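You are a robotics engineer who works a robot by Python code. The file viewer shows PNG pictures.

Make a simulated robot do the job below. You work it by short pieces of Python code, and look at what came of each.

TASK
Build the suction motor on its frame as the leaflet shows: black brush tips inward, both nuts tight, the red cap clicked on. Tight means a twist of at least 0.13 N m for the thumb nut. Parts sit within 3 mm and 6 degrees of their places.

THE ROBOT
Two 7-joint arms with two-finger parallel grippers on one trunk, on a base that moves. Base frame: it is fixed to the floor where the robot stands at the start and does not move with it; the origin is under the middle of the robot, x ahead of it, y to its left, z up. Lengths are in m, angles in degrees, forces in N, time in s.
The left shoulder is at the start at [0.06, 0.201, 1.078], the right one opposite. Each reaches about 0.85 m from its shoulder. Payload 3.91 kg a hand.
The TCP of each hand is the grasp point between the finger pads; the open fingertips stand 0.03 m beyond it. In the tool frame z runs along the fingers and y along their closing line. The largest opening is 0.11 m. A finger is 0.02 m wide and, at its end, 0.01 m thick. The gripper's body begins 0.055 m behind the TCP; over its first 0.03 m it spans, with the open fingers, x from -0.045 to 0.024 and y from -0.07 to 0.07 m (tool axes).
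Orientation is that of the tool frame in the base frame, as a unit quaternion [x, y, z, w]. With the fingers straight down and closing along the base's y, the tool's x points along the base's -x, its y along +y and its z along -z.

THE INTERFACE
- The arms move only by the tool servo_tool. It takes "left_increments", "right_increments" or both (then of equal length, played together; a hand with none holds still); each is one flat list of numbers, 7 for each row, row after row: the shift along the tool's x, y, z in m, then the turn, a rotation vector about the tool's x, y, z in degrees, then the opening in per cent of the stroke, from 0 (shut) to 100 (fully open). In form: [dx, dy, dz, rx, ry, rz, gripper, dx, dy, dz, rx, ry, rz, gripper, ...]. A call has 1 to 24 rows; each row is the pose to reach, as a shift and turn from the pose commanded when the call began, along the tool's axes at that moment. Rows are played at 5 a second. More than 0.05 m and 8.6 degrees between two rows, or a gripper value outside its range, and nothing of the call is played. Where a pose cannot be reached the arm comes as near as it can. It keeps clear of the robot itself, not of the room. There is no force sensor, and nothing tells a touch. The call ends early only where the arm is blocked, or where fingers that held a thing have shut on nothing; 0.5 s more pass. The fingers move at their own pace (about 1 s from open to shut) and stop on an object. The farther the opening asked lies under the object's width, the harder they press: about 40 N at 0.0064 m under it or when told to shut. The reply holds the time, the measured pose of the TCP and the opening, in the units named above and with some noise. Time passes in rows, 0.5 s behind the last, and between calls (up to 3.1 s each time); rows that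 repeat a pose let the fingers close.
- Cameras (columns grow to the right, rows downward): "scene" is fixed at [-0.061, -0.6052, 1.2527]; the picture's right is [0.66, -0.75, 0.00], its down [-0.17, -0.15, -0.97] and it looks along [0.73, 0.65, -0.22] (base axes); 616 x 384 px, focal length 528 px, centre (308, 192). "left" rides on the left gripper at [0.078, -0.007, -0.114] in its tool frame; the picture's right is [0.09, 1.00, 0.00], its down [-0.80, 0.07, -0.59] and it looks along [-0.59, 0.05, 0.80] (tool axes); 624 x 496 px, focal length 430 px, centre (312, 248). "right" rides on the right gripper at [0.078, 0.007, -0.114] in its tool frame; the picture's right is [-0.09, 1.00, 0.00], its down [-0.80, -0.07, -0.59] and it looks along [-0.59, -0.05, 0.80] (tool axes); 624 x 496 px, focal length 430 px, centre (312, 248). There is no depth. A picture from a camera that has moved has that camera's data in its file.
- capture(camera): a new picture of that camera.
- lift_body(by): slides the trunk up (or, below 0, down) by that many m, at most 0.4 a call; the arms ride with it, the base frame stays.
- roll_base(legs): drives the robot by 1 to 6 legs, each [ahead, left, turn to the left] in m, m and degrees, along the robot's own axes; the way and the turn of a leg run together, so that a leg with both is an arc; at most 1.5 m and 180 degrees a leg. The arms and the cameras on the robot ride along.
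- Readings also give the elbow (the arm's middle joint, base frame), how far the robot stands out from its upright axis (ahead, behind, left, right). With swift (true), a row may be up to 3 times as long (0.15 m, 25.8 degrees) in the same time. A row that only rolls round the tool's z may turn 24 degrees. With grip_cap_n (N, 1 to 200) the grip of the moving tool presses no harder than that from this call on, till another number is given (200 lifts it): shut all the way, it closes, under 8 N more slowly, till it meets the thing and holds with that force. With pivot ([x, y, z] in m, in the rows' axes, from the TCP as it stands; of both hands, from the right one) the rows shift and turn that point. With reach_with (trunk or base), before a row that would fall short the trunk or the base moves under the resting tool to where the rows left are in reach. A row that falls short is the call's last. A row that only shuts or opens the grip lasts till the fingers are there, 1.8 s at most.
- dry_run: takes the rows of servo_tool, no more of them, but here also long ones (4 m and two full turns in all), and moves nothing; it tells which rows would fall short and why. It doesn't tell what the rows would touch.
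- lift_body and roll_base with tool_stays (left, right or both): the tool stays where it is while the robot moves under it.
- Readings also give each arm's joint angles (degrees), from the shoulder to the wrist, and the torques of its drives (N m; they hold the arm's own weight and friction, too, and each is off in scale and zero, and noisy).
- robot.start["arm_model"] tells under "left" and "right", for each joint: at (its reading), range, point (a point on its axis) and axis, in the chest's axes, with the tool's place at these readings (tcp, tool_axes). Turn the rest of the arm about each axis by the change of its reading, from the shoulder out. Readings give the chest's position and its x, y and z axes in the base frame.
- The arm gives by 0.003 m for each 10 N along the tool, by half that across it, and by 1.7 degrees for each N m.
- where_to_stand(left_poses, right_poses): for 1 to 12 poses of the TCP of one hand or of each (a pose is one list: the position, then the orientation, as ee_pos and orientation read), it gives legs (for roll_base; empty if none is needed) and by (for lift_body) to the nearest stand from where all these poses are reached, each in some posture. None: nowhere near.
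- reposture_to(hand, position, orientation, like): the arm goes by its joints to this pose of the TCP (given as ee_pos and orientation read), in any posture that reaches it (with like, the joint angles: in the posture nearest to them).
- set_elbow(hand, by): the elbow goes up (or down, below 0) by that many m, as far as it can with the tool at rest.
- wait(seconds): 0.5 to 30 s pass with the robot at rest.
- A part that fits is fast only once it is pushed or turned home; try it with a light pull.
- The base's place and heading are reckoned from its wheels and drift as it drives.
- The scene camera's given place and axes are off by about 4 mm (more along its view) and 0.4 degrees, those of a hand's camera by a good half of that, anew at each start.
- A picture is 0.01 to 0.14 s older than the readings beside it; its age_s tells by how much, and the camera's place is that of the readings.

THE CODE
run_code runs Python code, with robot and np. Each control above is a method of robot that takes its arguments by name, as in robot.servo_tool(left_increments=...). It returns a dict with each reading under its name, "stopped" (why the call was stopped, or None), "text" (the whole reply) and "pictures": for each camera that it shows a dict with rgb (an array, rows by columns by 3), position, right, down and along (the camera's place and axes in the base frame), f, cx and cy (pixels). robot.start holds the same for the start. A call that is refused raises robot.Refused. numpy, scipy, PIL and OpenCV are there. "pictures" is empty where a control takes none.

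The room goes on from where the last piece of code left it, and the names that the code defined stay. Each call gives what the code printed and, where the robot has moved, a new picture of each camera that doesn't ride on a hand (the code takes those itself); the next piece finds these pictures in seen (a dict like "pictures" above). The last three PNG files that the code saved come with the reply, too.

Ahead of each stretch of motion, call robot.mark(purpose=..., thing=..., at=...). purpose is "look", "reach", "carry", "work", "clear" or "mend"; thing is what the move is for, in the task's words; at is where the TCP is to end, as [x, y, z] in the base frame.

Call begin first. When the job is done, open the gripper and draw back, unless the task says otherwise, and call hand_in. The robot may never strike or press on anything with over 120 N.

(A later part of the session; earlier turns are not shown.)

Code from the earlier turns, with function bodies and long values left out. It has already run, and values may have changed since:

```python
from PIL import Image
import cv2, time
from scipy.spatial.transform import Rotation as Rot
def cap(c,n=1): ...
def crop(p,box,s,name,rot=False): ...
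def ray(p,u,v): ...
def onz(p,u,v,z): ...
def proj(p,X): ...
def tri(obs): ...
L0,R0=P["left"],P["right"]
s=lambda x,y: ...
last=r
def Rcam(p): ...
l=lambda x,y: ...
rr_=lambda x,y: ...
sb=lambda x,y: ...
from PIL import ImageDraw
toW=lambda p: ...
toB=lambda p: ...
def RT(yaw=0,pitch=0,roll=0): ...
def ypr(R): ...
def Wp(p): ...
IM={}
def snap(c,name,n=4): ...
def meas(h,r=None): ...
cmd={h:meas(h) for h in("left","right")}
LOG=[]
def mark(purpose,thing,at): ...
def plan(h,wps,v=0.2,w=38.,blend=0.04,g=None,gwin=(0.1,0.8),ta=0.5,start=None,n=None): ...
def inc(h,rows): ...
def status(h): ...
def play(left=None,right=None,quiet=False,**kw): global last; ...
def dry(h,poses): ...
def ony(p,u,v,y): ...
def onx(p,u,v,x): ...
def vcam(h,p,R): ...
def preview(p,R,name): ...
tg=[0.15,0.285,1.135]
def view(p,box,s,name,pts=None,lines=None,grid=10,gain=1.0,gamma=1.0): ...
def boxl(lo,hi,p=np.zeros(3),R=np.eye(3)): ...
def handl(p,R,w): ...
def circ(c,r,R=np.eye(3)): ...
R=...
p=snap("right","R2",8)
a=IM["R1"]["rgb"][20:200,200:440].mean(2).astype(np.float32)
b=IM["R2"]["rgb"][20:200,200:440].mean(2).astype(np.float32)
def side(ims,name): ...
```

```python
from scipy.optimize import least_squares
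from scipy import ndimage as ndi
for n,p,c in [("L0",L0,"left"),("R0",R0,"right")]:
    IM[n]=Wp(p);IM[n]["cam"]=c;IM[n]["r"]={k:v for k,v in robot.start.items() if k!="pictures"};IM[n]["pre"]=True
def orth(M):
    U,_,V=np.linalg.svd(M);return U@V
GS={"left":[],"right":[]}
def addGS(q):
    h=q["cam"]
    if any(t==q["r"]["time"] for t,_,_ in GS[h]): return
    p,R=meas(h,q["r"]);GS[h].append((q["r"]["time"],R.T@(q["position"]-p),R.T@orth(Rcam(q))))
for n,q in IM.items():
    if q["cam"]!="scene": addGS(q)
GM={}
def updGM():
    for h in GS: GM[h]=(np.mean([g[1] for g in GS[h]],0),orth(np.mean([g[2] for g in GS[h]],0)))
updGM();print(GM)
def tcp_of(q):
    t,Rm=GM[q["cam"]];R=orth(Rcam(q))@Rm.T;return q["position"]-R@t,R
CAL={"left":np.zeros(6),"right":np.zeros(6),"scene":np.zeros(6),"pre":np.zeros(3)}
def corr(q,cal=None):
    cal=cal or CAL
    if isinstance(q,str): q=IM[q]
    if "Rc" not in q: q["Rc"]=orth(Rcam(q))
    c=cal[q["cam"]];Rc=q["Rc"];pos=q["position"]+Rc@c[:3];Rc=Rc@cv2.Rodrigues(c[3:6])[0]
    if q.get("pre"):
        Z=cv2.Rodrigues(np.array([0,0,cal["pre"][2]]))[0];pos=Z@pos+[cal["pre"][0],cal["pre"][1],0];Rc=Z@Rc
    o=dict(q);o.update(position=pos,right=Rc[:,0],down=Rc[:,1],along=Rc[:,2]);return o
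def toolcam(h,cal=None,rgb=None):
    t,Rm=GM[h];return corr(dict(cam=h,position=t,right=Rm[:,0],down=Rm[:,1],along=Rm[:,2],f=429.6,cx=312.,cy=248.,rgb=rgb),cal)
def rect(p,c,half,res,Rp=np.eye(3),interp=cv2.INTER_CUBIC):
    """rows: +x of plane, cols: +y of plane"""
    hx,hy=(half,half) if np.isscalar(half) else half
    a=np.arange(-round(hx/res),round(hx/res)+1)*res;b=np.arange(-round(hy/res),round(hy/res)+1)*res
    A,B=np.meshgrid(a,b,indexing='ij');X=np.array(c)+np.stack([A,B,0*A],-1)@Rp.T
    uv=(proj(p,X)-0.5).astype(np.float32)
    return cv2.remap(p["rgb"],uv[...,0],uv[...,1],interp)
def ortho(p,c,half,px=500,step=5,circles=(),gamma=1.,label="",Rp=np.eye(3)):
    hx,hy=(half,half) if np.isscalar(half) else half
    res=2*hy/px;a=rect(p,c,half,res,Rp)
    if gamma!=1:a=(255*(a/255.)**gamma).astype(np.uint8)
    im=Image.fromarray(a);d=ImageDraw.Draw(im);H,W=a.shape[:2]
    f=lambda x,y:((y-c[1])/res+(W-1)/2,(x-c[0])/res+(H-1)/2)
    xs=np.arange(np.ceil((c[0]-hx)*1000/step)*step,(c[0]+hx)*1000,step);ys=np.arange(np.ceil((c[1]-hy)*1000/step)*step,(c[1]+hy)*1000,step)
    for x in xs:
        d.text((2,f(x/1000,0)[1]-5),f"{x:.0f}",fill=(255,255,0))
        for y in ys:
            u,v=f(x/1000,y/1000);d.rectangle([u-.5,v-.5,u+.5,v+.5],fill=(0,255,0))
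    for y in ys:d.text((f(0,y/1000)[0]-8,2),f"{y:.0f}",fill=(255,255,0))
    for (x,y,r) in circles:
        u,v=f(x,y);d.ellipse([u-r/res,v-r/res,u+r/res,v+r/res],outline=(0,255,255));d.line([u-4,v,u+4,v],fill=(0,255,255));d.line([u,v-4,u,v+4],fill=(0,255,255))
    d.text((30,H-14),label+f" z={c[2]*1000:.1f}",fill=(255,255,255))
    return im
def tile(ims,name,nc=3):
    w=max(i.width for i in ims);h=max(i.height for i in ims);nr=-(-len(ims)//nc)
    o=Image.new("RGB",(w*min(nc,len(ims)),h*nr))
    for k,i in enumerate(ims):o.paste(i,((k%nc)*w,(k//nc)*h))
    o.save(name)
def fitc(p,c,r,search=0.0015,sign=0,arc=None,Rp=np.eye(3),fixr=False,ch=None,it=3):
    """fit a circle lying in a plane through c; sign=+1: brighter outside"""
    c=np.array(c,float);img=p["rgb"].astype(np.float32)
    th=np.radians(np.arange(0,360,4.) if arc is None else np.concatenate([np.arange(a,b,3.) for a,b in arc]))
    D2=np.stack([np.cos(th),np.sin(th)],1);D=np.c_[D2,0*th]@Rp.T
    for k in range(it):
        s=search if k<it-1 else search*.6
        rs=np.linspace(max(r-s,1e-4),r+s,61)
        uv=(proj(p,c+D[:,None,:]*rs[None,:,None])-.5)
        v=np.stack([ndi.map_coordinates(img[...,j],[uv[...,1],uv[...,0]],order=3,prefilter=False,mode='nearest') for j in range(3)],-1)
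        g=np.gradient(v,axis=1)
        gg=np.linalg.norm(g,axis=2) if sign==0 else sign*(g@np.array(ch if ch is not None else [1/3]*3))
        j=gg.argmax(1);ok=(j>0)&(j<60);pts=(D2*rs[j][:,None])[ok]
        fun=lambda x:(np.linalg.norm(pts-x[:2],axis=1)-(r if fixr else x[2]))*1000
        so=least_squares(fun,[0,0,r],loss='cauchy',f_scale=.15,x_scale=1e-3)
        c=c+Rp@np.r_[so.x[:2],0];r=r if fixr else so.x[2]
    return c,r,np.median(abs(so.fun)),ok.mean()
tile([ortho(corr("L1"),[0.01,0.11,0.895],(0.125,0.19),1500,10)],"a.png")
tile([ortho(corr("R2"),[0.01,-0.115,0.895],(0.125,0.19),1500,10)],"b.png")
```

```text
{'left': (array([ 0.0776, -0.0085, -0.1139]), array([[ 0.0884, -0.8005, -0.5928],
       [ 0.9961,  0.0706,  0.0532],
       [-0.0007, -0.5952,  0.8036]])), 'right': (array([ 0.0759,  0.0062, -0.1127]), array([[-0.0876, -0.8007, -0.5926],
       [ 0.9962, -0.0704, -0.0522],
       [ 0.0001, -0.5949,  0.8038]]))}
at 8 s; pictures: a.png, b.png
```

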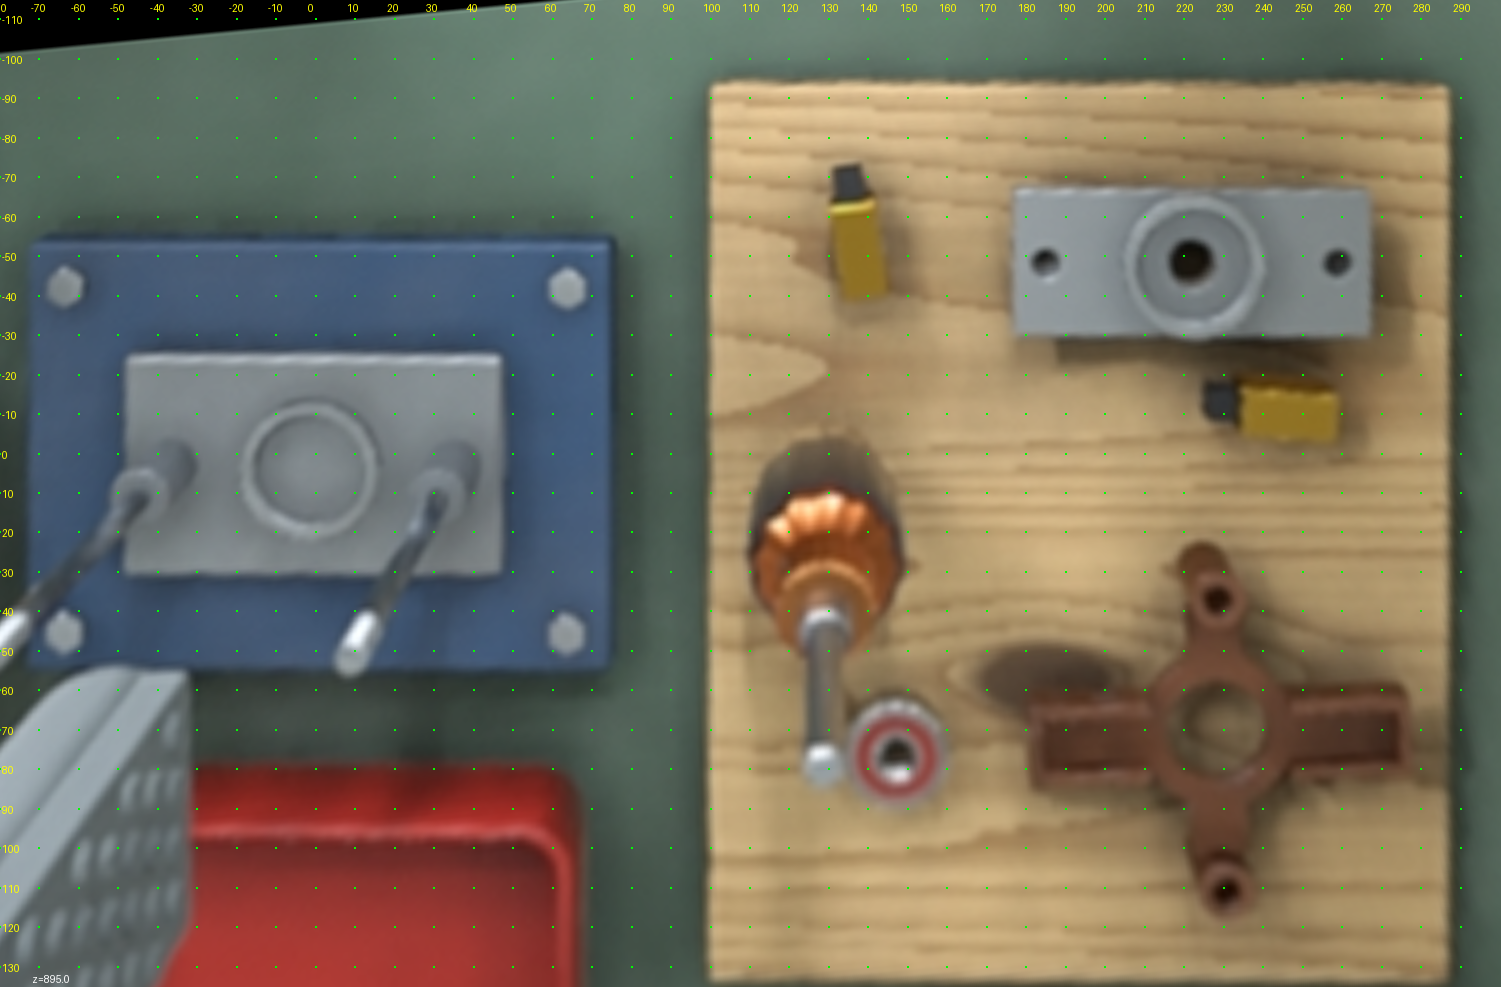

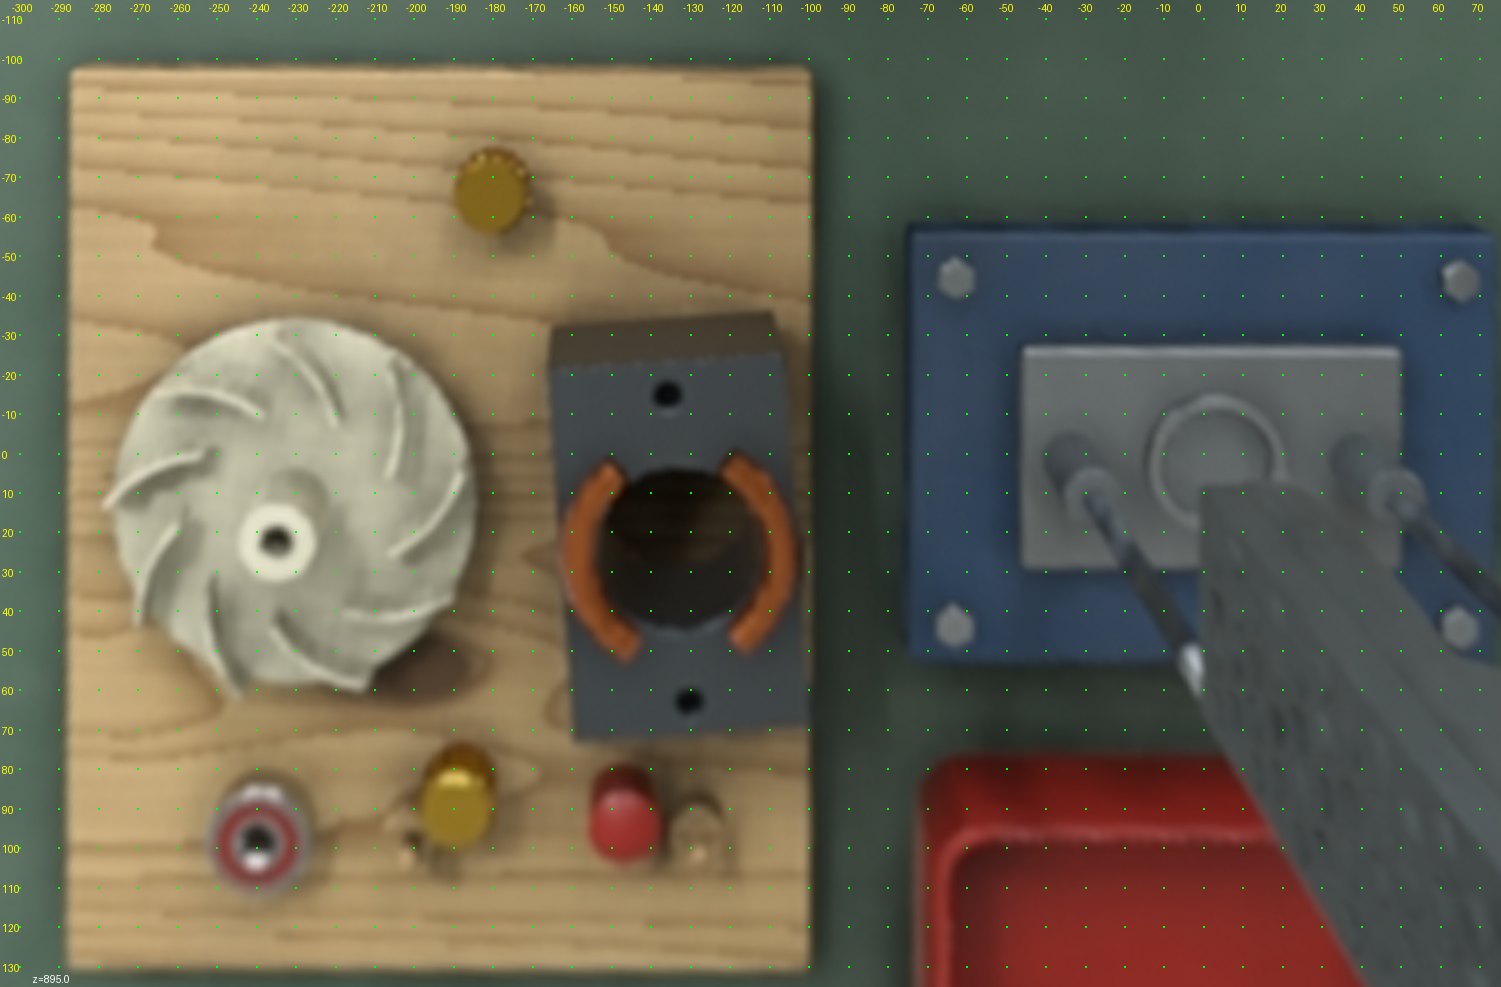

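```python
OBS={}   # (image, point) -> (u,v,sigma)
FOBS=[]  # (hand, tool point sx, sy, width, u, v)
PT={}
def ob(n,name,X,sig=0.4):
    uv=proj(corr(n),np.array(X,float));OBS[(n,name)]=(uv[0],uv[1],sig);PT.setdefault(name,np.array(X,float))
def obc(n,name,c,r,sig=0.3,**kw):
    c2,r2,e,k=fitc(corr(n),c,r,**kw);print(n,name,(c2*1000).round(2),f"r={r2*1000:.2f} e={e:.2f} ok={k:.2f}");ob(n,name,c2,sig);return c2,r2
mm=lambda *a:np.array(a,float)/1000
for n,d in dict(L1=dict(b1=(-42,-63.5),b2=(-41.5,64),b3=(46,-63.7),b4=(46.5,63.5)),R2=dict(b1=(-44.5,-62.7),b2=(-43.7,65.3),b3=(44,-63),b4=(44.3,65))).items():
    for k,v in d.items(): obc(n,k,mm(*v,895),0.0046,sign=-1,search=.002)
obc("L1","ring",mm(4,-1.5,895),.0145,sign=1,search=.0015,sig=.5)
obc("R2","ring",mm(2,3,895),.0145,sign=1,search=.0015,arc=[(90,330)],sig=.6)
obc("L1","brgL",mm(76.5,146.8,895),.0103,sign=1,ch=[-1,1,1])
obc("R2","brgR",mm(99,-239.8,895),.0103,sign=1,ch=[-1,1,1])
obc("R2","brgL",onz(corr("R2"),1447/2.4,465/2.4,.9),.0103,sign=1,ch=[-1,1,1],search=.0025)
obc("R2","st1",mm(-15,-135.7,895),.0038,sign=1);obc("R2","st2",mm(62.5,-130.5,895),.0038,sign=1)
obc("L1","st1",onz(corr("L1"),83/2.4,201/2.4,.9255),.0036,sign=1,search=.002);obc("L1","st2",onz(corr("L1"),138/2.4,360/2.4,.9255),.0036,sign=1,search=.002)
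obc("R2","imp",mm(22.3,-234.8,895),.0098,sign=-1)
obc("L1","bk1",mm(-48.3,184.8,895),.0038,sign=1);obc("L1","bk2",mm(-48.3,258.7,895),.0038,sign=1)
obc("L1","ca1",mm(36.7,228.2,895),.0038,sign=1);obc("L1","ca2",mm(110.7,230.3,895),.0038,sign=1)
for n,k,u,v,z,r,sg in [("R0","b1",706,491,.896,.0046,-1),("R0","b2",901,537,.896,.0046,-1),("L0","b2",378,470,.896,.0046,-1),("L0","b4",344,558,.896,.0046,-1),("R0","st1",577,517,.9255,.0036,1),("L0","st1",32,399,.9255,.0036,1),("R0","imp",407,527,.9255,.009,-1),("L0","bk1",545,532,.908,.0036,1),("L0","bk2",638,566,.908,.0036,1)]:
    obc(n,k,onz(corr(n),u/2,v/2,z),r,sign=sg,search=.002,sig=.5)
for k,(x,y) in dict(b1=(917,968),b2=(620,761),b4=(948,700),st1=(1208,941),bk1=(356,553),ring=(936,792)).items():
    OBS[("S1",k)]=(235+x/8,175+y/8,.4)
for k,(x,y) in dict(st2=(577,137),imp=(733,327),brgR=(1028,352)).items():
    OBS[("S1",k)]=(325+x/6,260+y/6,.4)
FOBS=[("left",1,-1,.1101,157.8,154.6),("left",1,1,.1101,457.5,179.2),("left",-1,1,.1101,444.0,221.5),("left",-1,-1,.1101,163.7,200.3),
      ("right",1,-1,.1097,157.3,171.0),("right",-1,-1,.1097,171.8,215.6),("right",1,1,.1097,469.8,146.0),("right",-1,1,.1097,462.8,195.3)]
FG=np.array([0.01,0.03,0.,0.])  # half width, tip z, width offsets L,R
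def BA(show=True,same=()):
    global CAL,FG
    from collections import Counter
    cnt=Counter(k for _,k in OBS);names=[k for k in cnt if cnt[k]>=2]
    ims=sorted({n for n,k in OBS if k in names})
    def unpack(x): return dict(left=x[0:6],right=x[6:12],scene=x[12:18],pre=x[18:21]),x[21:25],x[25:].reshape(-1,3)
    x0=np.r_[CAL["left"],CAL["right"],CAL["scene"],CAL["pre"],FG,np.concatenate([PT[k] for k in names])]
    by={n:[(names.index(k),*o) for (m,k),o in OBS.items() if m==n and k in names] for n in ims};by={n:np.array(v) for n,v in by.items()}
    def fun(x,det=False):
        cal,fg,X=unpack(x);o=[];D={}
        for n in ims:
            b=by[n];e=proj(corr(n,cal),X[b[:,0].astype(int)])-b[:,1:3];o.append((e/b[:,3:4]).ravel());D[n]={names[int(i)]:ee.round(1).tolist() for i,ee in zip(b[:,0],e)}
        tc={h:toolcam(h,cal) for h in GM};D["f"]=[]
        for h,sx,sy,w,u,v in FOBS:
            e=proj(tc[h],[sx*fg[0],sy*(w+fg[2+(h=="right")])/2,fg[1]])-[u,v];o.append(e/.5);D["f"].append(e.round(1).tolist())
        hs=np.array([.0025]*3+[.005]*3)
        o+=[cal["left"]/hs,cal["right"]/hs,cal["scene"]/np.array([.008]*3+[.012]*3),cal["pre"]/np.array([.006,.006,.01]),(fg-[.01,.03,0,0])/np.array([.0005,.0005,.0004,.0004])]
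        for g in same:
            g=[k for k in g if k in names]
            if len(g)>1: z=X[[names.index(k) for k in g],2];o.append((z-z.mean())/.0001)
        return D if det else np.concatenate(o)
    so=least_squares(fun,x0,x_scale=1e-3,loss='soft_l1',f_scale=1.5)
    CAL,FG,X=unpack(so.x);sd=np.sqrt(np.diag(np.linalg.inv(so.jac.T@so.jac)))
    for k,x in zip(names,X):PT[k]=x
    if show:
        c2,f2,X2=unpack(sd)
        for k in CAL:print(k,(CAL[k]*1000).round(2),"+-",(c2[k]*1000).round(2))
        print("FG",FG*1000,"rms",np.sqrt(np.mean(so.fun**2)))
        for k,x,s in zip(names,X,X2):
            if not k.startswith("_"):print(f"{k:8s}",(x*1000).round(2),(s*1000).round(2))
        if show==2:
            for n,d in fun(so.x,True).items():print(n,d if n=="f" else {k:v for k,v in d.items() if not k.startswith("_")})
SAME=[["b1","b2","b3","b4"],["st1","st2"],["bk1","bk2"],["ca1","ca2"],["brgL","brgR"]]
BA(2,SAME)
```

```text
L1 b1 [-42.28 -63.68 895.  ] r=4.55 e=0.14 ok=1.00
L1 b2 [-41.88  63.61 895.  ] r=4.66 e=0.08 ok=1.00
L1 b3 [ 45.37 -63.85 895.  ] r=4.65 e=0.12 ok=1.00
L1 b4 [ 45.79  63.43 895.  ] r=4.61 e=0.12 ok=1.00
R2 b1 [-44.37 -62.83 895.  ] r=4.58 e=0.16 ok=1.00
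R2 b2 [-43.69  65.12 895.  ] r=4.54 e=0.11 ok=1.00
R2 b3 [ 43.86 -63.23 895.  ] r=4.65 e=0.09 ok=1.00
R2 b4 [ 44.49  65.07 895.  ] r=4.32 e=0.14 ok=1.00
L1 ring [  4.31  -1.83 895.  ] r=14.38 e=0.08 ok=0.83
R2 ring [  3.05   3.36 895.  ] r=14.57 e=0.06 ok=1.00
L1 brgL [ 76.72 147.01 895.  ] r=10.23 e=0.12 ok=1.00
R2 brgR [  98.91 -239.89  895.  ] r=10.31 e=0.12 ok=1.00
R2 brgL [ 72.65 148.28 900.  ] r=10.21 e=0.16 ok=1.00
R2 st1 [ -15.05 -135.99  895.  ] r=3.20 e=0.13 ok=1.00
R2 st2 [  62.78 -130.42  895.  ] r=3.06 e=0.13 ok=1.00
L1 st1 [ -25.45 -137.28  925.5 ] r=2.80 e=0.14 ok=1.00
L1 st2 [  46.11 -132.19  925.5 ] r=2.65 e=0.16 ok=1.00
R2 imp [  22.42 -234.97  895.  ] r=9.67 e=0.09 ok=1.00
L1 bk1 [-48.36 184.81 895.  ] r=3.33 e=0.09 ok=1.00
L1 bk2 [-48.39 258.76 895.  ] r=3.20 e=0.09 ok=1.00
L1 ca1 [ 36.97 228.31 895.  ] r=3.25 e=0.08 ok=1.00
L1 ca2 [110.9  230.67 895.  ] r=3.13 e=0.15 ok=1.00
R0 b1 [-43.44 -62.27 896.  ] r=4.42 e=0.10 ok=1.00
R0 b2 [-43.73  65.41 896.  ] r=4.63 e=0.08 ok=1.00
L0 b2 [-42.13  67.06 896.  ] r=4.71 e=0.08 ok=1.00
L0 b4 [ 45.34  67.21 896.  ] r=4.62 e=0.08 ok=1.00
R0 st1 [ -25.65 -135.97  925.5 ] r=2.81 e=0.17 ok=1.00
L0 st1 [ -24.03 -133.72  925.5 ] r=2.83 e=0.11 ok=1.00
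R0 imp [   7.96 -227.92  925.5 ] r=8.95 e=0.12 ok=1.00
L0 bk1 [-51.64 186.42 908.  ] r=3.20 e=0.08 ok=1.00
L0 bk2 [-51.73 258.6  908.  ] r=2.56 e=0.10 ok=1.00
left [ 3.07 -0.91 -0.72 -0.38 -0.84 -1.47] +- [0.48 0.5  0.7  2.45 2.55 1.32]
right [-0.5  -0.08  3.79 -0.78  4.29 -2.59] +- [0.48 0.54 0.7  2.76 2.63 1.41]
scene [-3.11  5.93 -2.7   1.04  2.85  0.61] +- [3.7  4.35 4.64 4.38 3.81 4.51]
pre [-0.6  -2.9  -4.02] +- [0.97 0.57 2.65]
FG [ 9.5008 29.8978 -0.0143  0.1196] rms 0.4393482522245747
b1       [-42.6  -62.35 893.1 ] [1.09 0.59 2.24]
b2       [-42.38  65.59 893.1 ] [1.1  0.73 2.24]
b3       [ 45.44 -62.35 893.11] [1.45 0.68 2.24]
b4       [ 45.68  65.73 893.11] [1.45 0.81 2.24]
ring     [  1.66   1.63 899.85] [1.3  0.71 2.29]
brgL     [ 73.74 149.31 898.09] [1.64 1.07 2.45]
brgR     [  97.72 -237.17  898.09] [1.87 1.3  2.44]
st1      [ -25.59 -136.12  924.16] [1.13 0.68 2.21]
st2      [  46.11 -130.76  924.18] [1.45 0.74 2.21]
imp      [  11.41 -228.22  920.09] [1.38 1.12 2.31]
bk1      [-53.25 185.63 908.55] [1.09 1.04 2.32]
bk2      [-53.3  257.48 908.55] [1.11 1.39 2.32]
L0 {'b2': [-0.3, -0.5], 'b4': [-0.1, -0.4], 'st1': [-0.5, -0.5], 'bk1': [-0.1, 0.2], 'bk2': [-0.2, 0.1]}
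L1 {'b1': [-0.0, 0.1], 'b2': [-0.0, 0.0], 'b3': [0.1, 0.0], 'b4': [0.2, 0.0], 'ring': [-0.1, 0.1], 'brgL': [0.0, -0.2], 'st1': [-0.0, 0.3], 'st2': [0.1, 0.1], 'bk1': [0.0, -0.1], 'bk2': [0.0, -0.0]}
R0 {'b1': [0.3, -0.0], 'b2': [0.2, 0.2], 'st1': [0.4, 0.3], 'imp': [0.3, 0.4]}
R2 {'b1': [-0.1, -0.1], 'b2': [0.1, -0.0], 'b3': [-0.1, -0.1], 'b4': [-0.2, 0.0], 'ring': [0.1, 0.1], 'brgR': [0.0, -0.0], 'brgL': [0.0, 0.2], 'st1': [0.0, -0.1], 'st2': [-0.1, -0.2], 'imp': [-0.1, -0.1]}
S1 {'b1': [0.0, -0.0], 'b2': [0.0, -0.0], 'b4': [-0.1, -0.3], 'st1': [-0.2, 0.0], 'bk1': [0.2, 0.1], 'ring': [-0.2, 0.1], 'st2': [0.2, -0.1], 'imp': [0.0, 0.1], 'brgR': [0.0, 0.0]}
f [[-0.1, -0.2], [0.2, -0.1], [-0.2, 0.3], [0.1, -0.0], [-0.1, -0.2], [0.2, 0.3], [-0.1, 0.5], [0.0, -0.6]]
at 8 s; pictures: none, as the robot has not moved
```

```python
def H4(p,R):
    M=np.eye(4);M[:3,:3]=R;M[:3,3]=p;return M
TT={h:np.eye(4) for h in cmd}   # cmd = TT @ raw
TRK={"left":[],"right":[]}
for n,c in[("L1",meas("left",IM["L1"]["r"])),("Lf1",LOG[0][1]["left"]),("Lf2",LOG[1][1]["left"])]: TRK["left"].append((n,H4(*c),H4(*tcp_of(IM[n]))))
TRK["right"].append(("R2",H4(*cmd["right"]),H4(*tcp_of(IM["R2"]))))
def look(h,name,n=4,free=True):
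    q=snap(h,name,n);addGS(q);p,R=tcp_of(q);q["cmd"]=cmd[h]
    if free: TRK[h].append((name,np.linalg.inv(TT[h])@H4(*cmd[h]),H4(p,R)))
    print(f"[{name}] tcp {(p*1000).round(2)} ypr {ypr(R).round(2)} err {((p-cmd[h][0])*1000).round(2)} {(ypr(R)-ypr(cmd[h][1])).round(2)} w={last[h+'_width']*1000:.1f}")
    return p,R
def refit(h,k=0,show=True):
    D=[(n,a,H4(*tcp_of(IM[n]))) for n,a,b in TRK[h][k:]]
    def fun(x):
        T=H4(x[:3],Rot.from_rotvec(x[3:]).as_matrix());o=[]
        for n,a,b in D:
            c=T@a;o.append(np.r_[(b[:3,3]-c[:3,3])*1000,Rot.from_matrix(b[:3,:3]@c[:3,:3].T).as_rotvec(degrees=True)*3])
        return np.concatenate(o)
    so=least_squares(fun,np.zeros(6),x_scale=1e-3);T=H4(so.x[:3],Rot.from_rotvec(so.x[3:]).as_matrix())
    c=T@np.linalg.inv(TT[h])@H4(*cmd[h]);cmd[h]=(c[:3,3],c[:3,:3]);TT[h]=T
    if show:
        for (n,_,_),e in zip(D,so.fun.reshape(-1,6)):print(n,e[:3].round(2),(e[3:]/3).round(2))
refit("left");refit("right")
tg=[0.0977,-0.2372,0.975]
rr=plan("right",[([0.085,-0.232,1.05],RT(80)),(tg,RT(90))],blend=0.06)
ll=plan("left",[([-0.08,0.19,1.12],RT(-65,20))],n=len(rr))
dry("right",[(tg,RT(90)),([0.0977,-0.2372,0.92],RT(90)),([0,0,0.93],RT(90))]);dry("left",[ll[-1]])
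rr=[(p,R,0.11 if i<2 else 0.04) for i,(p,R,g) in enumerate(rr)]
mark("reach","lower bearing",tg)
play(left=ll,right=rr)
look("right","R3");look("left","L3");snap("scene","S3")
view(IM["R3"],(0,0,624,330),2.4,"a.png",grid=20);view(IM["L3"],(0,0,624,330),2.4,"b.png",grid=20);view(IM["S3"],(200,20,360,180),7,"c.png")
```

```text
L1 [ 0.85  0.13 -0.48] [0.01 0.03 0.  ]
Lf1 [0.2  0.59 0.35] [-0.15  0.09 -0.1 ]
Lf2 [-1.04 -0.72  0.13] [-0.1  -0.09 -0.03]
R2 [0. 0. 0.] [ 0.  0. -0.]
every row is in reach
every row is in reach
t=12.0 left meas [ -81.1906  191.4178 1119.8   ] ypr [-64.81  19.79   0.01] | err [-1.2  1.4 -0.2] [ 0.19 -0.21  0.01] w=110.1
   q [-8.3, -2.4, -1.0, 111.0, -3.3, 63.4, -58.0] tq [-0.84, -4.46, 1.97, -6.98, 0.31, -0.29, -0.09] stopped=None
t=12.0 right meas [  95.8349 -238.4967  975.5   ] ypr [89.81 -0.22 -0.12] | err [-1.9 -1.3  0.5] [-0.19 -0.22 -0.12] w=39.6
   q [6.4, 38.8, 9.4, 80.6, -29.3, 64.2, -74.8] tq [-5.07, -13.64, 3.2, -4.89, 0.09, 0.07, -0.12] stopped=None
[R3] tcp [  97.17 -240.59  976.88] ypr [89.74 -0.13 -0.14] err [-0.53 -3.39  1.88] [-0.26 -0.13 -0.14] w=39.6
[L3] tcp [ -79.25  191.38 1120.57] ypr [-64.82  19.74  -0.04] err [0.75 1.38 0.57] [ 0.18 -0.26 -0.04] w=110.1
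at 12 s; pictures: scene, a.png, b.png, c.png
```

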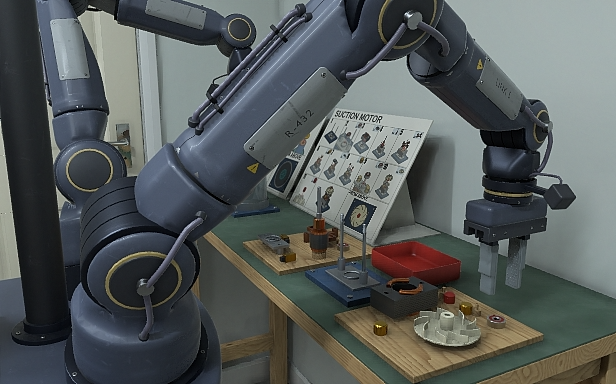

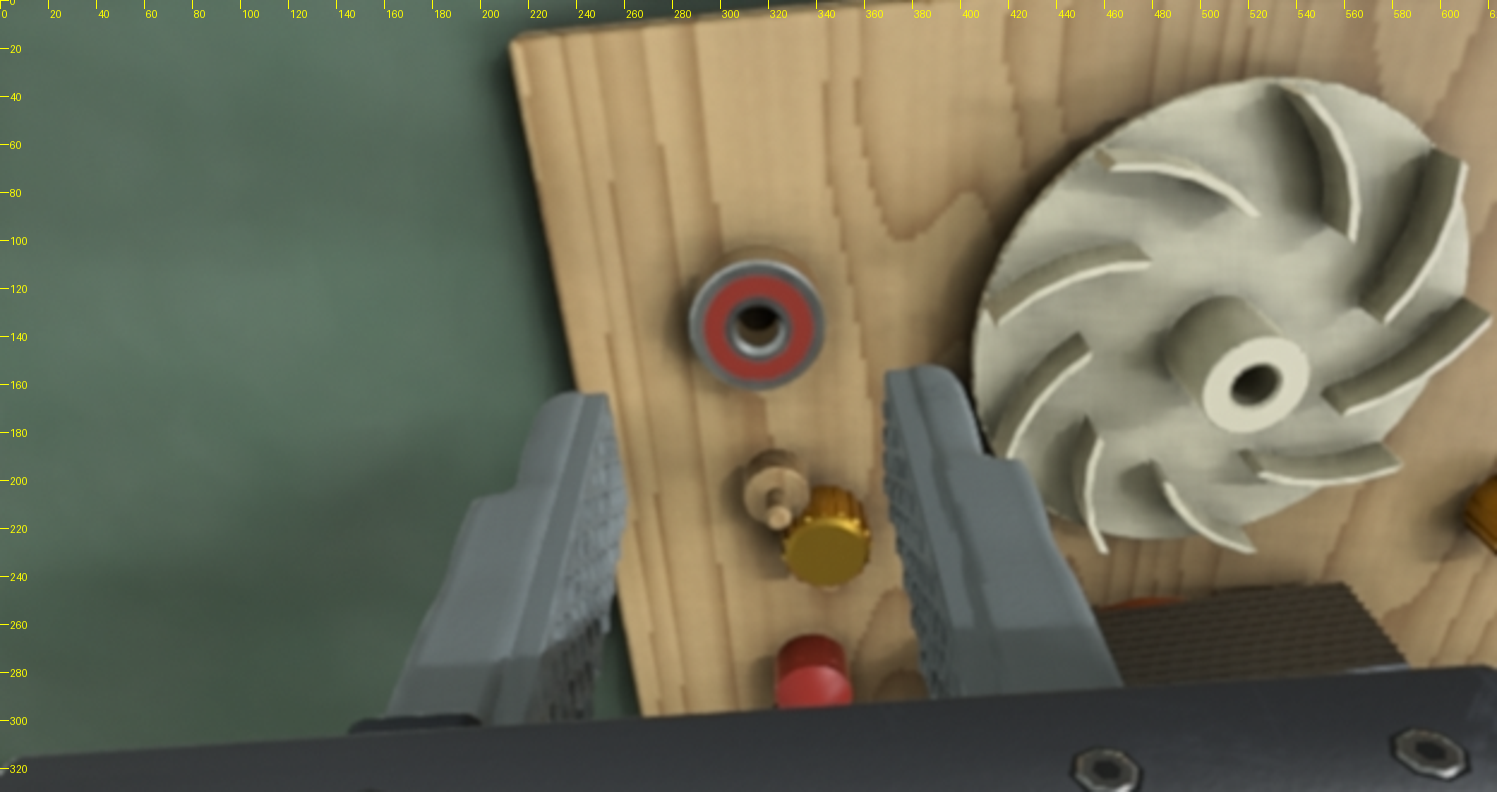

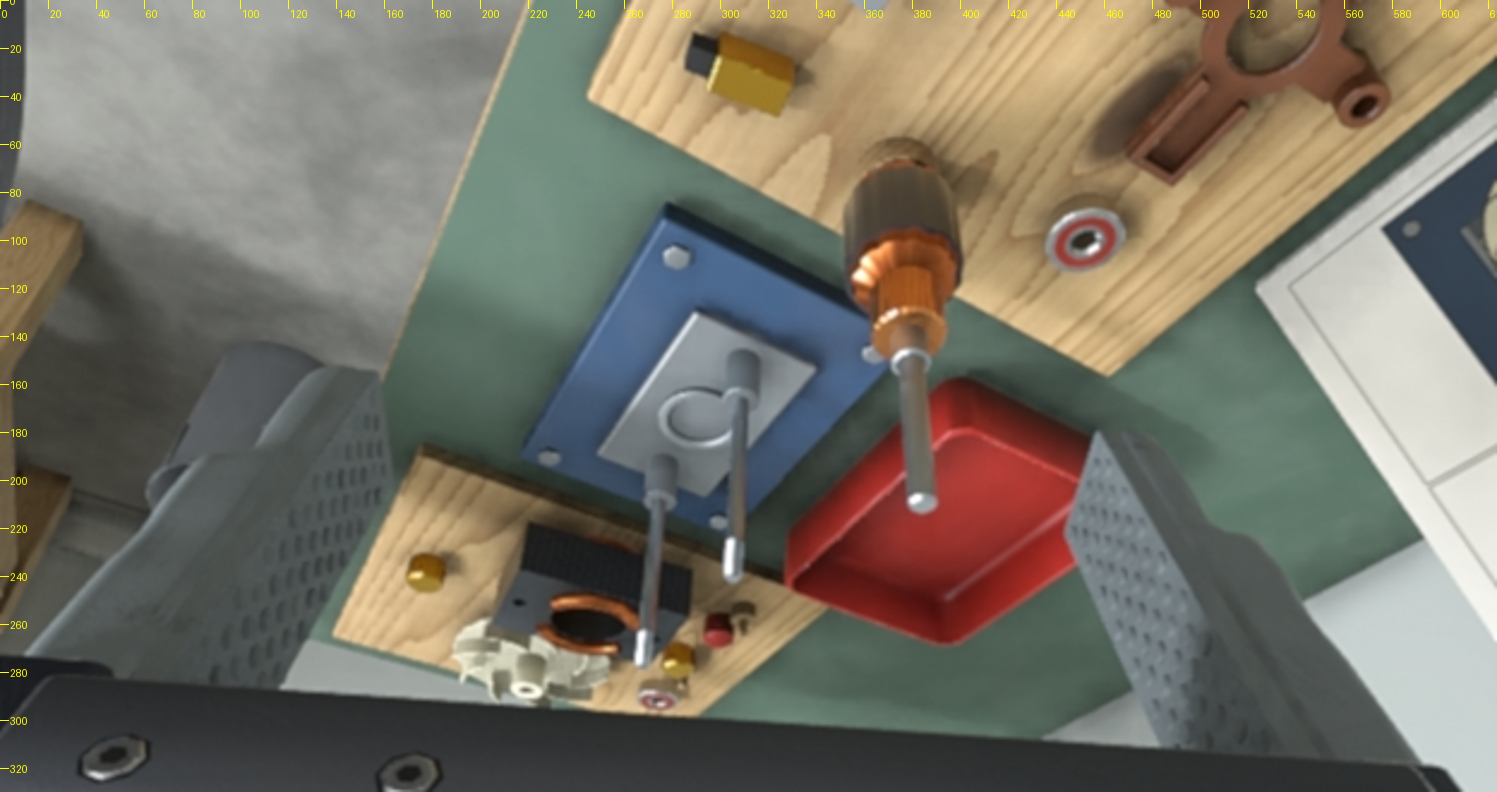

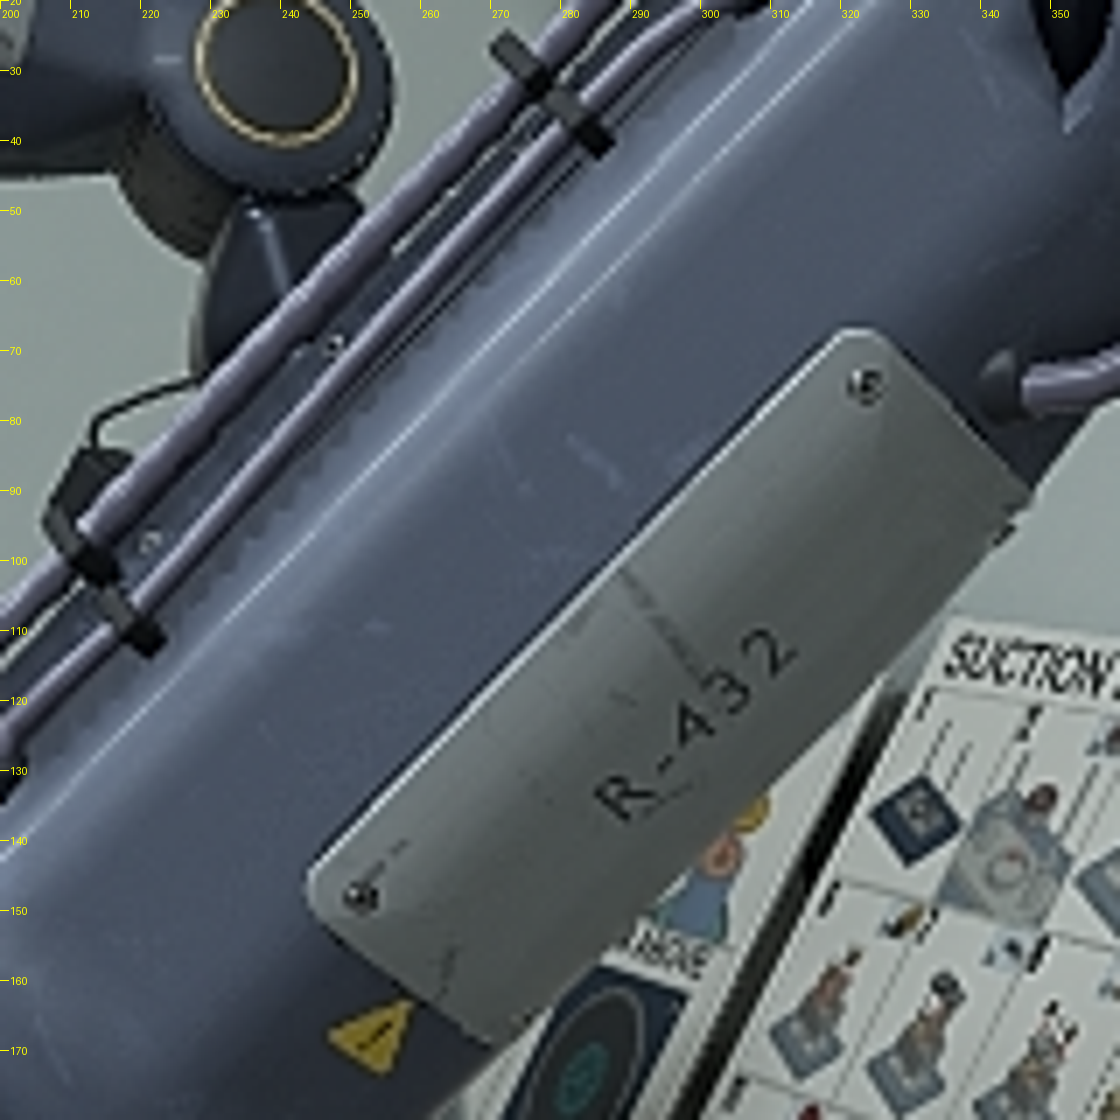

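```python
for h,sg in(("left",-1),("right",1)):
    Z=Rot.from_euler('z',5*sg,degrees=True).as_matrix();a=np.radians(36.5)
    GM[h]=(np.array([.078,.0068*sg,-.114]),Z@np.array([[0,-np.cos(a),-np.sin(a)],[1,0,0],[0,-np.sin(a),np.cos(a)]]))
for n,q in IM.items():
    if q["cam"]!="scene":
        p,R=tcp_of(q);p2,R2=meas(q["cam"],q["r"]);print(n,((p-p2)*1000).round(1),(ypr(R)-ypr(R2)).round(2))
refit("left");refit("right")
BA(0,SAME)
obc("R3","brgR",onz(corr("R3"),758/2.4,328/2.4,.898),.0102,sign=1,ch=[-1,1,1])
obc("R3","imp",onz(corr("R3"),1256/2.4,384/2.4,.920),.009,sign=-1)
for k,u,v in[("b2",677,258),("b1",549,458),("b3",718,523)]: obc("L3",k,onz(corr("L3"),u/2.4,v/2.4,.893),.0046,sign=-1,search=.002,sig=.4)
obc("L3","brgL",onz(corr("L3"),1085/2.4,241/2.4,.898),.0102,sign=1,ch=[-1,1,1])
obc("L3","brgR",onz(corr("L3"),658/2.4,700/2.4,.898),.0102,sign=1,ch=[-1,1,1],search=.003,sig=.5)
obc("L3","ring",onz(corr("L3"),698/2.4,417/2.4,.900),.0143,sign=1,sig=.5,arc=[(100,330)])
OBS[("L3","st1")]=(519/2.4,602.5/2.4,.5);OBS[("L3","imp")]=(528/2.4,690/2.4,.6);OBS[("L3","ca2")]=(1364/2.4,105/2.4,.7)
BA(2,SAME)
p,R=tcp_of(IM["R3"])
view(corr("S3"),(450,160,590,300),8,"a.png",lines=handl(p,R,.0396)+boxl([-.024,-.05,-.077],[.024,.05,-.055],p,R))
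view(IM["R3"],(220,90,420,250),7,"b.png")
view(IM["L3"],(240,120,410,290),7,"c.png")
```

```text
L1 [ 0.2 -0.8  0.8] [0.14 0.06 0.1 ]
R1 [ 2.  -0.3 -1. ] [0.   0.03 0.03]
Lf1 [ 2.2 -1.1  0.3] [ 0.15  0.07 -0.03]
Lf2 [-0.5 -2.2 -0.8] [-0.01 -0.06  0.03]
R2 [ 2.4 -0.4 -1. ] [ 0.01 -0.05  0.01]
L0 [ 1.  -1.1  0.1] [ 0.01  0.01 -0.  ]
R0 [ 2.1 -0.4 -2. ] [-0.08  0.04 -0.05]
R3 [ 2. -0.  0.] [-0.09  0.1  -0.02]
L3 [ 0.8 -1.   0.9] [ 0.06 -0.03 -0.03]
L1 [ 0.98 -0.29 -0.71] [-0.02 -0.04  0.1 ]
Lf1 [0.58 0.21 0.12] [-0.21  0.03  0.  ]
Lf2 [-0.92 -1.2   0.15] [-0.17 -0.16  0.08]
L3 [-0.63  1.28  0.44] [0.13 0.08 0.27]
R2 [ 0.92 -0.17 -0.81] [0.09 0.03 0.17]
R3 [-0.92  0.17  0.81] [-0.03 -0.11 -0.09]
R3 brgR [  96.47 -236.6   898.  ] r=10.31 e=0.03 ok=1.00
R3 imp [  10.69 -227.76  920.  ] r=8.90 e=0.06 ok=1.00
L3 b2 [-42.75  61.87 893.  ] r=4.73 e=0.09 ok=1.00
L3 b1 [-42.24 -66.7  893.  ] r=4.66 e=0.18 ok=1.00
L3 b3 [ 45.5 -67.5 893. ] r=4.51 e=0.16 ok=1.00
L3 brgL [ 74.19 145.44 898.  ] r=10.12 e=0.03 ok=0.96
L3 brgR [  98.81 -244.96  898.  ] r=10.54 e=0.42 ok=1.00
L3 ring [  0.35  -2.28 900.  ] r=13.33 e=0.18 ok=0.81
left [ 1.19  0.23 -0.97  4.65  1.72 -2.91] +- [0.2  0.35 0.68 0.98 0.84 1.01]
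right [-1.04  2.22  4.73  6.28  5.05 -4.13] +- [0.22 0.37 0.85 1.01 0.96 1.08]
scene [-1.86  5.83 -2.16  1.    0.73  1.02] +- [3.5  3.76 2.33 3.88 3.46 4.11]
pre [ 0.23 -2.83 -4.73] +- [0.45 0.35 2.53]
FG [ 9.5351 29.7703  0.2424  1.0552] rms 0.667780542075609
b1       [-43.75 -63.08 893.83] [0.28 0.3  0.59]
b2       [-43.86  64.51 893.83] [0.27 0.29 0.59]
b3       [ 43.77 -62.91 893.84] [0.36 0.32 0.59]
b4       [ 43.89  64.83 893.82] [0.36 0.32 0.59]
ring     [ -0.16   0.75 900.58] [0.48 0.42 0.78]
brgL     [ 71.99 148.01 898.64] [0.33 0.37 0.66]
brgR     [  96.42 -237.23  898.61] [0.17 0.29 0.66]
st1      [ -26.55 -136.6   924.78] [0.34 0.29 0.62]
st2      [  44.88 -131.06  924.79] [0.39 0.31 0.63]
imp      [  10.45 -228.29  920.52] [0.26 0.3  0.66]
bk1      [-54.95 184.42 909.34] [0.49 0.41 1.27]
bk2      [-55.19 256.17 909.33] [0.53 0.53 1.28]
ca2      [ 99.04 229.24 909.39] [0.97 0.44 1.39]
L0 {'b2': [-0.5, -0.6], 'b4': [-0.4, -0.3], 'st1': [-0.9, -0.7], 'bk1': [-0.0, 0.2], 'bk2': [-0.0, 0.1]}
L1 {'b1': [0.1, 0.1], 'b2': [-0.1, 0.1], 'b3': [-0.1, -0.1], 'b4': [0.0, 0.1], 'ring': [-0.3, -0.2], 'brgL': [-0.4, 0.0], 'st1': [0.1, 0.2], 'st2': [0.1, 0.1], 'bk1': [0.0, -0.1], 'bk2': [-0.0, -0.0], 'ca2': [-0.0, -0.0]}
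L3 {'b2': [0.3, -0.0], 'b1': [-0.1, 0.1], 'b3': [0.5, -0.0], 'brgL': [-0.1, -0.6], 'brgR': [0.6, 0.0], 'ring': [1.0, 0.4], 'st1': [0.3, 0.3], 'imp': [0.0, 0.4], 'ca2': [0.1, 0.1]}
R0 {'b1': [0.5, 0.1], 'b2': [0.7, 0.4], 'st1': [0.4, 0.4], 'imp': [0.2, 0.4]}
R2 {'b1': [-0.2, -0.1], 'b2': [-0.0, -0.2], 'b3': [-0.0, -0.1], 'b4': [0.0, 0.0], 'ring': [0.1, -0.3], 'brgR': [-0.2, 0.3], 'brgL': [0.0, 0.4], 'st1': [-0.1, -0.3], 'st2': [-0.1, -0.2], 'imp': [-0.1, -0.2]}
R3 {'brgR': [0.1, 0.1], 'imp': [-0.0, 0.0]}
S1 {'b1': [0.1, -0.0], 'b2': [0.1, 0.0], 'b4': [-0.1, -0.3], 'st1': [-0.1, -0.0], 'bk1': [0.1, 0.1], 'ring': [-0.3, 0.2], 'st2': [0.2, -0.2], 'imp': [-0.0, 0.1], 'brgR': [-0.0, 0.0]}
f [[0.0, -0.3], [0.0, 0.1], [-0.3, 0.6], [0.1, -0.0], [0.1, -0.3], [0.1, 0.1], [-0.2, 0.9], [-0.1, -0.3]]
at 12 s; pictures: a.png, b.png, c.png
```

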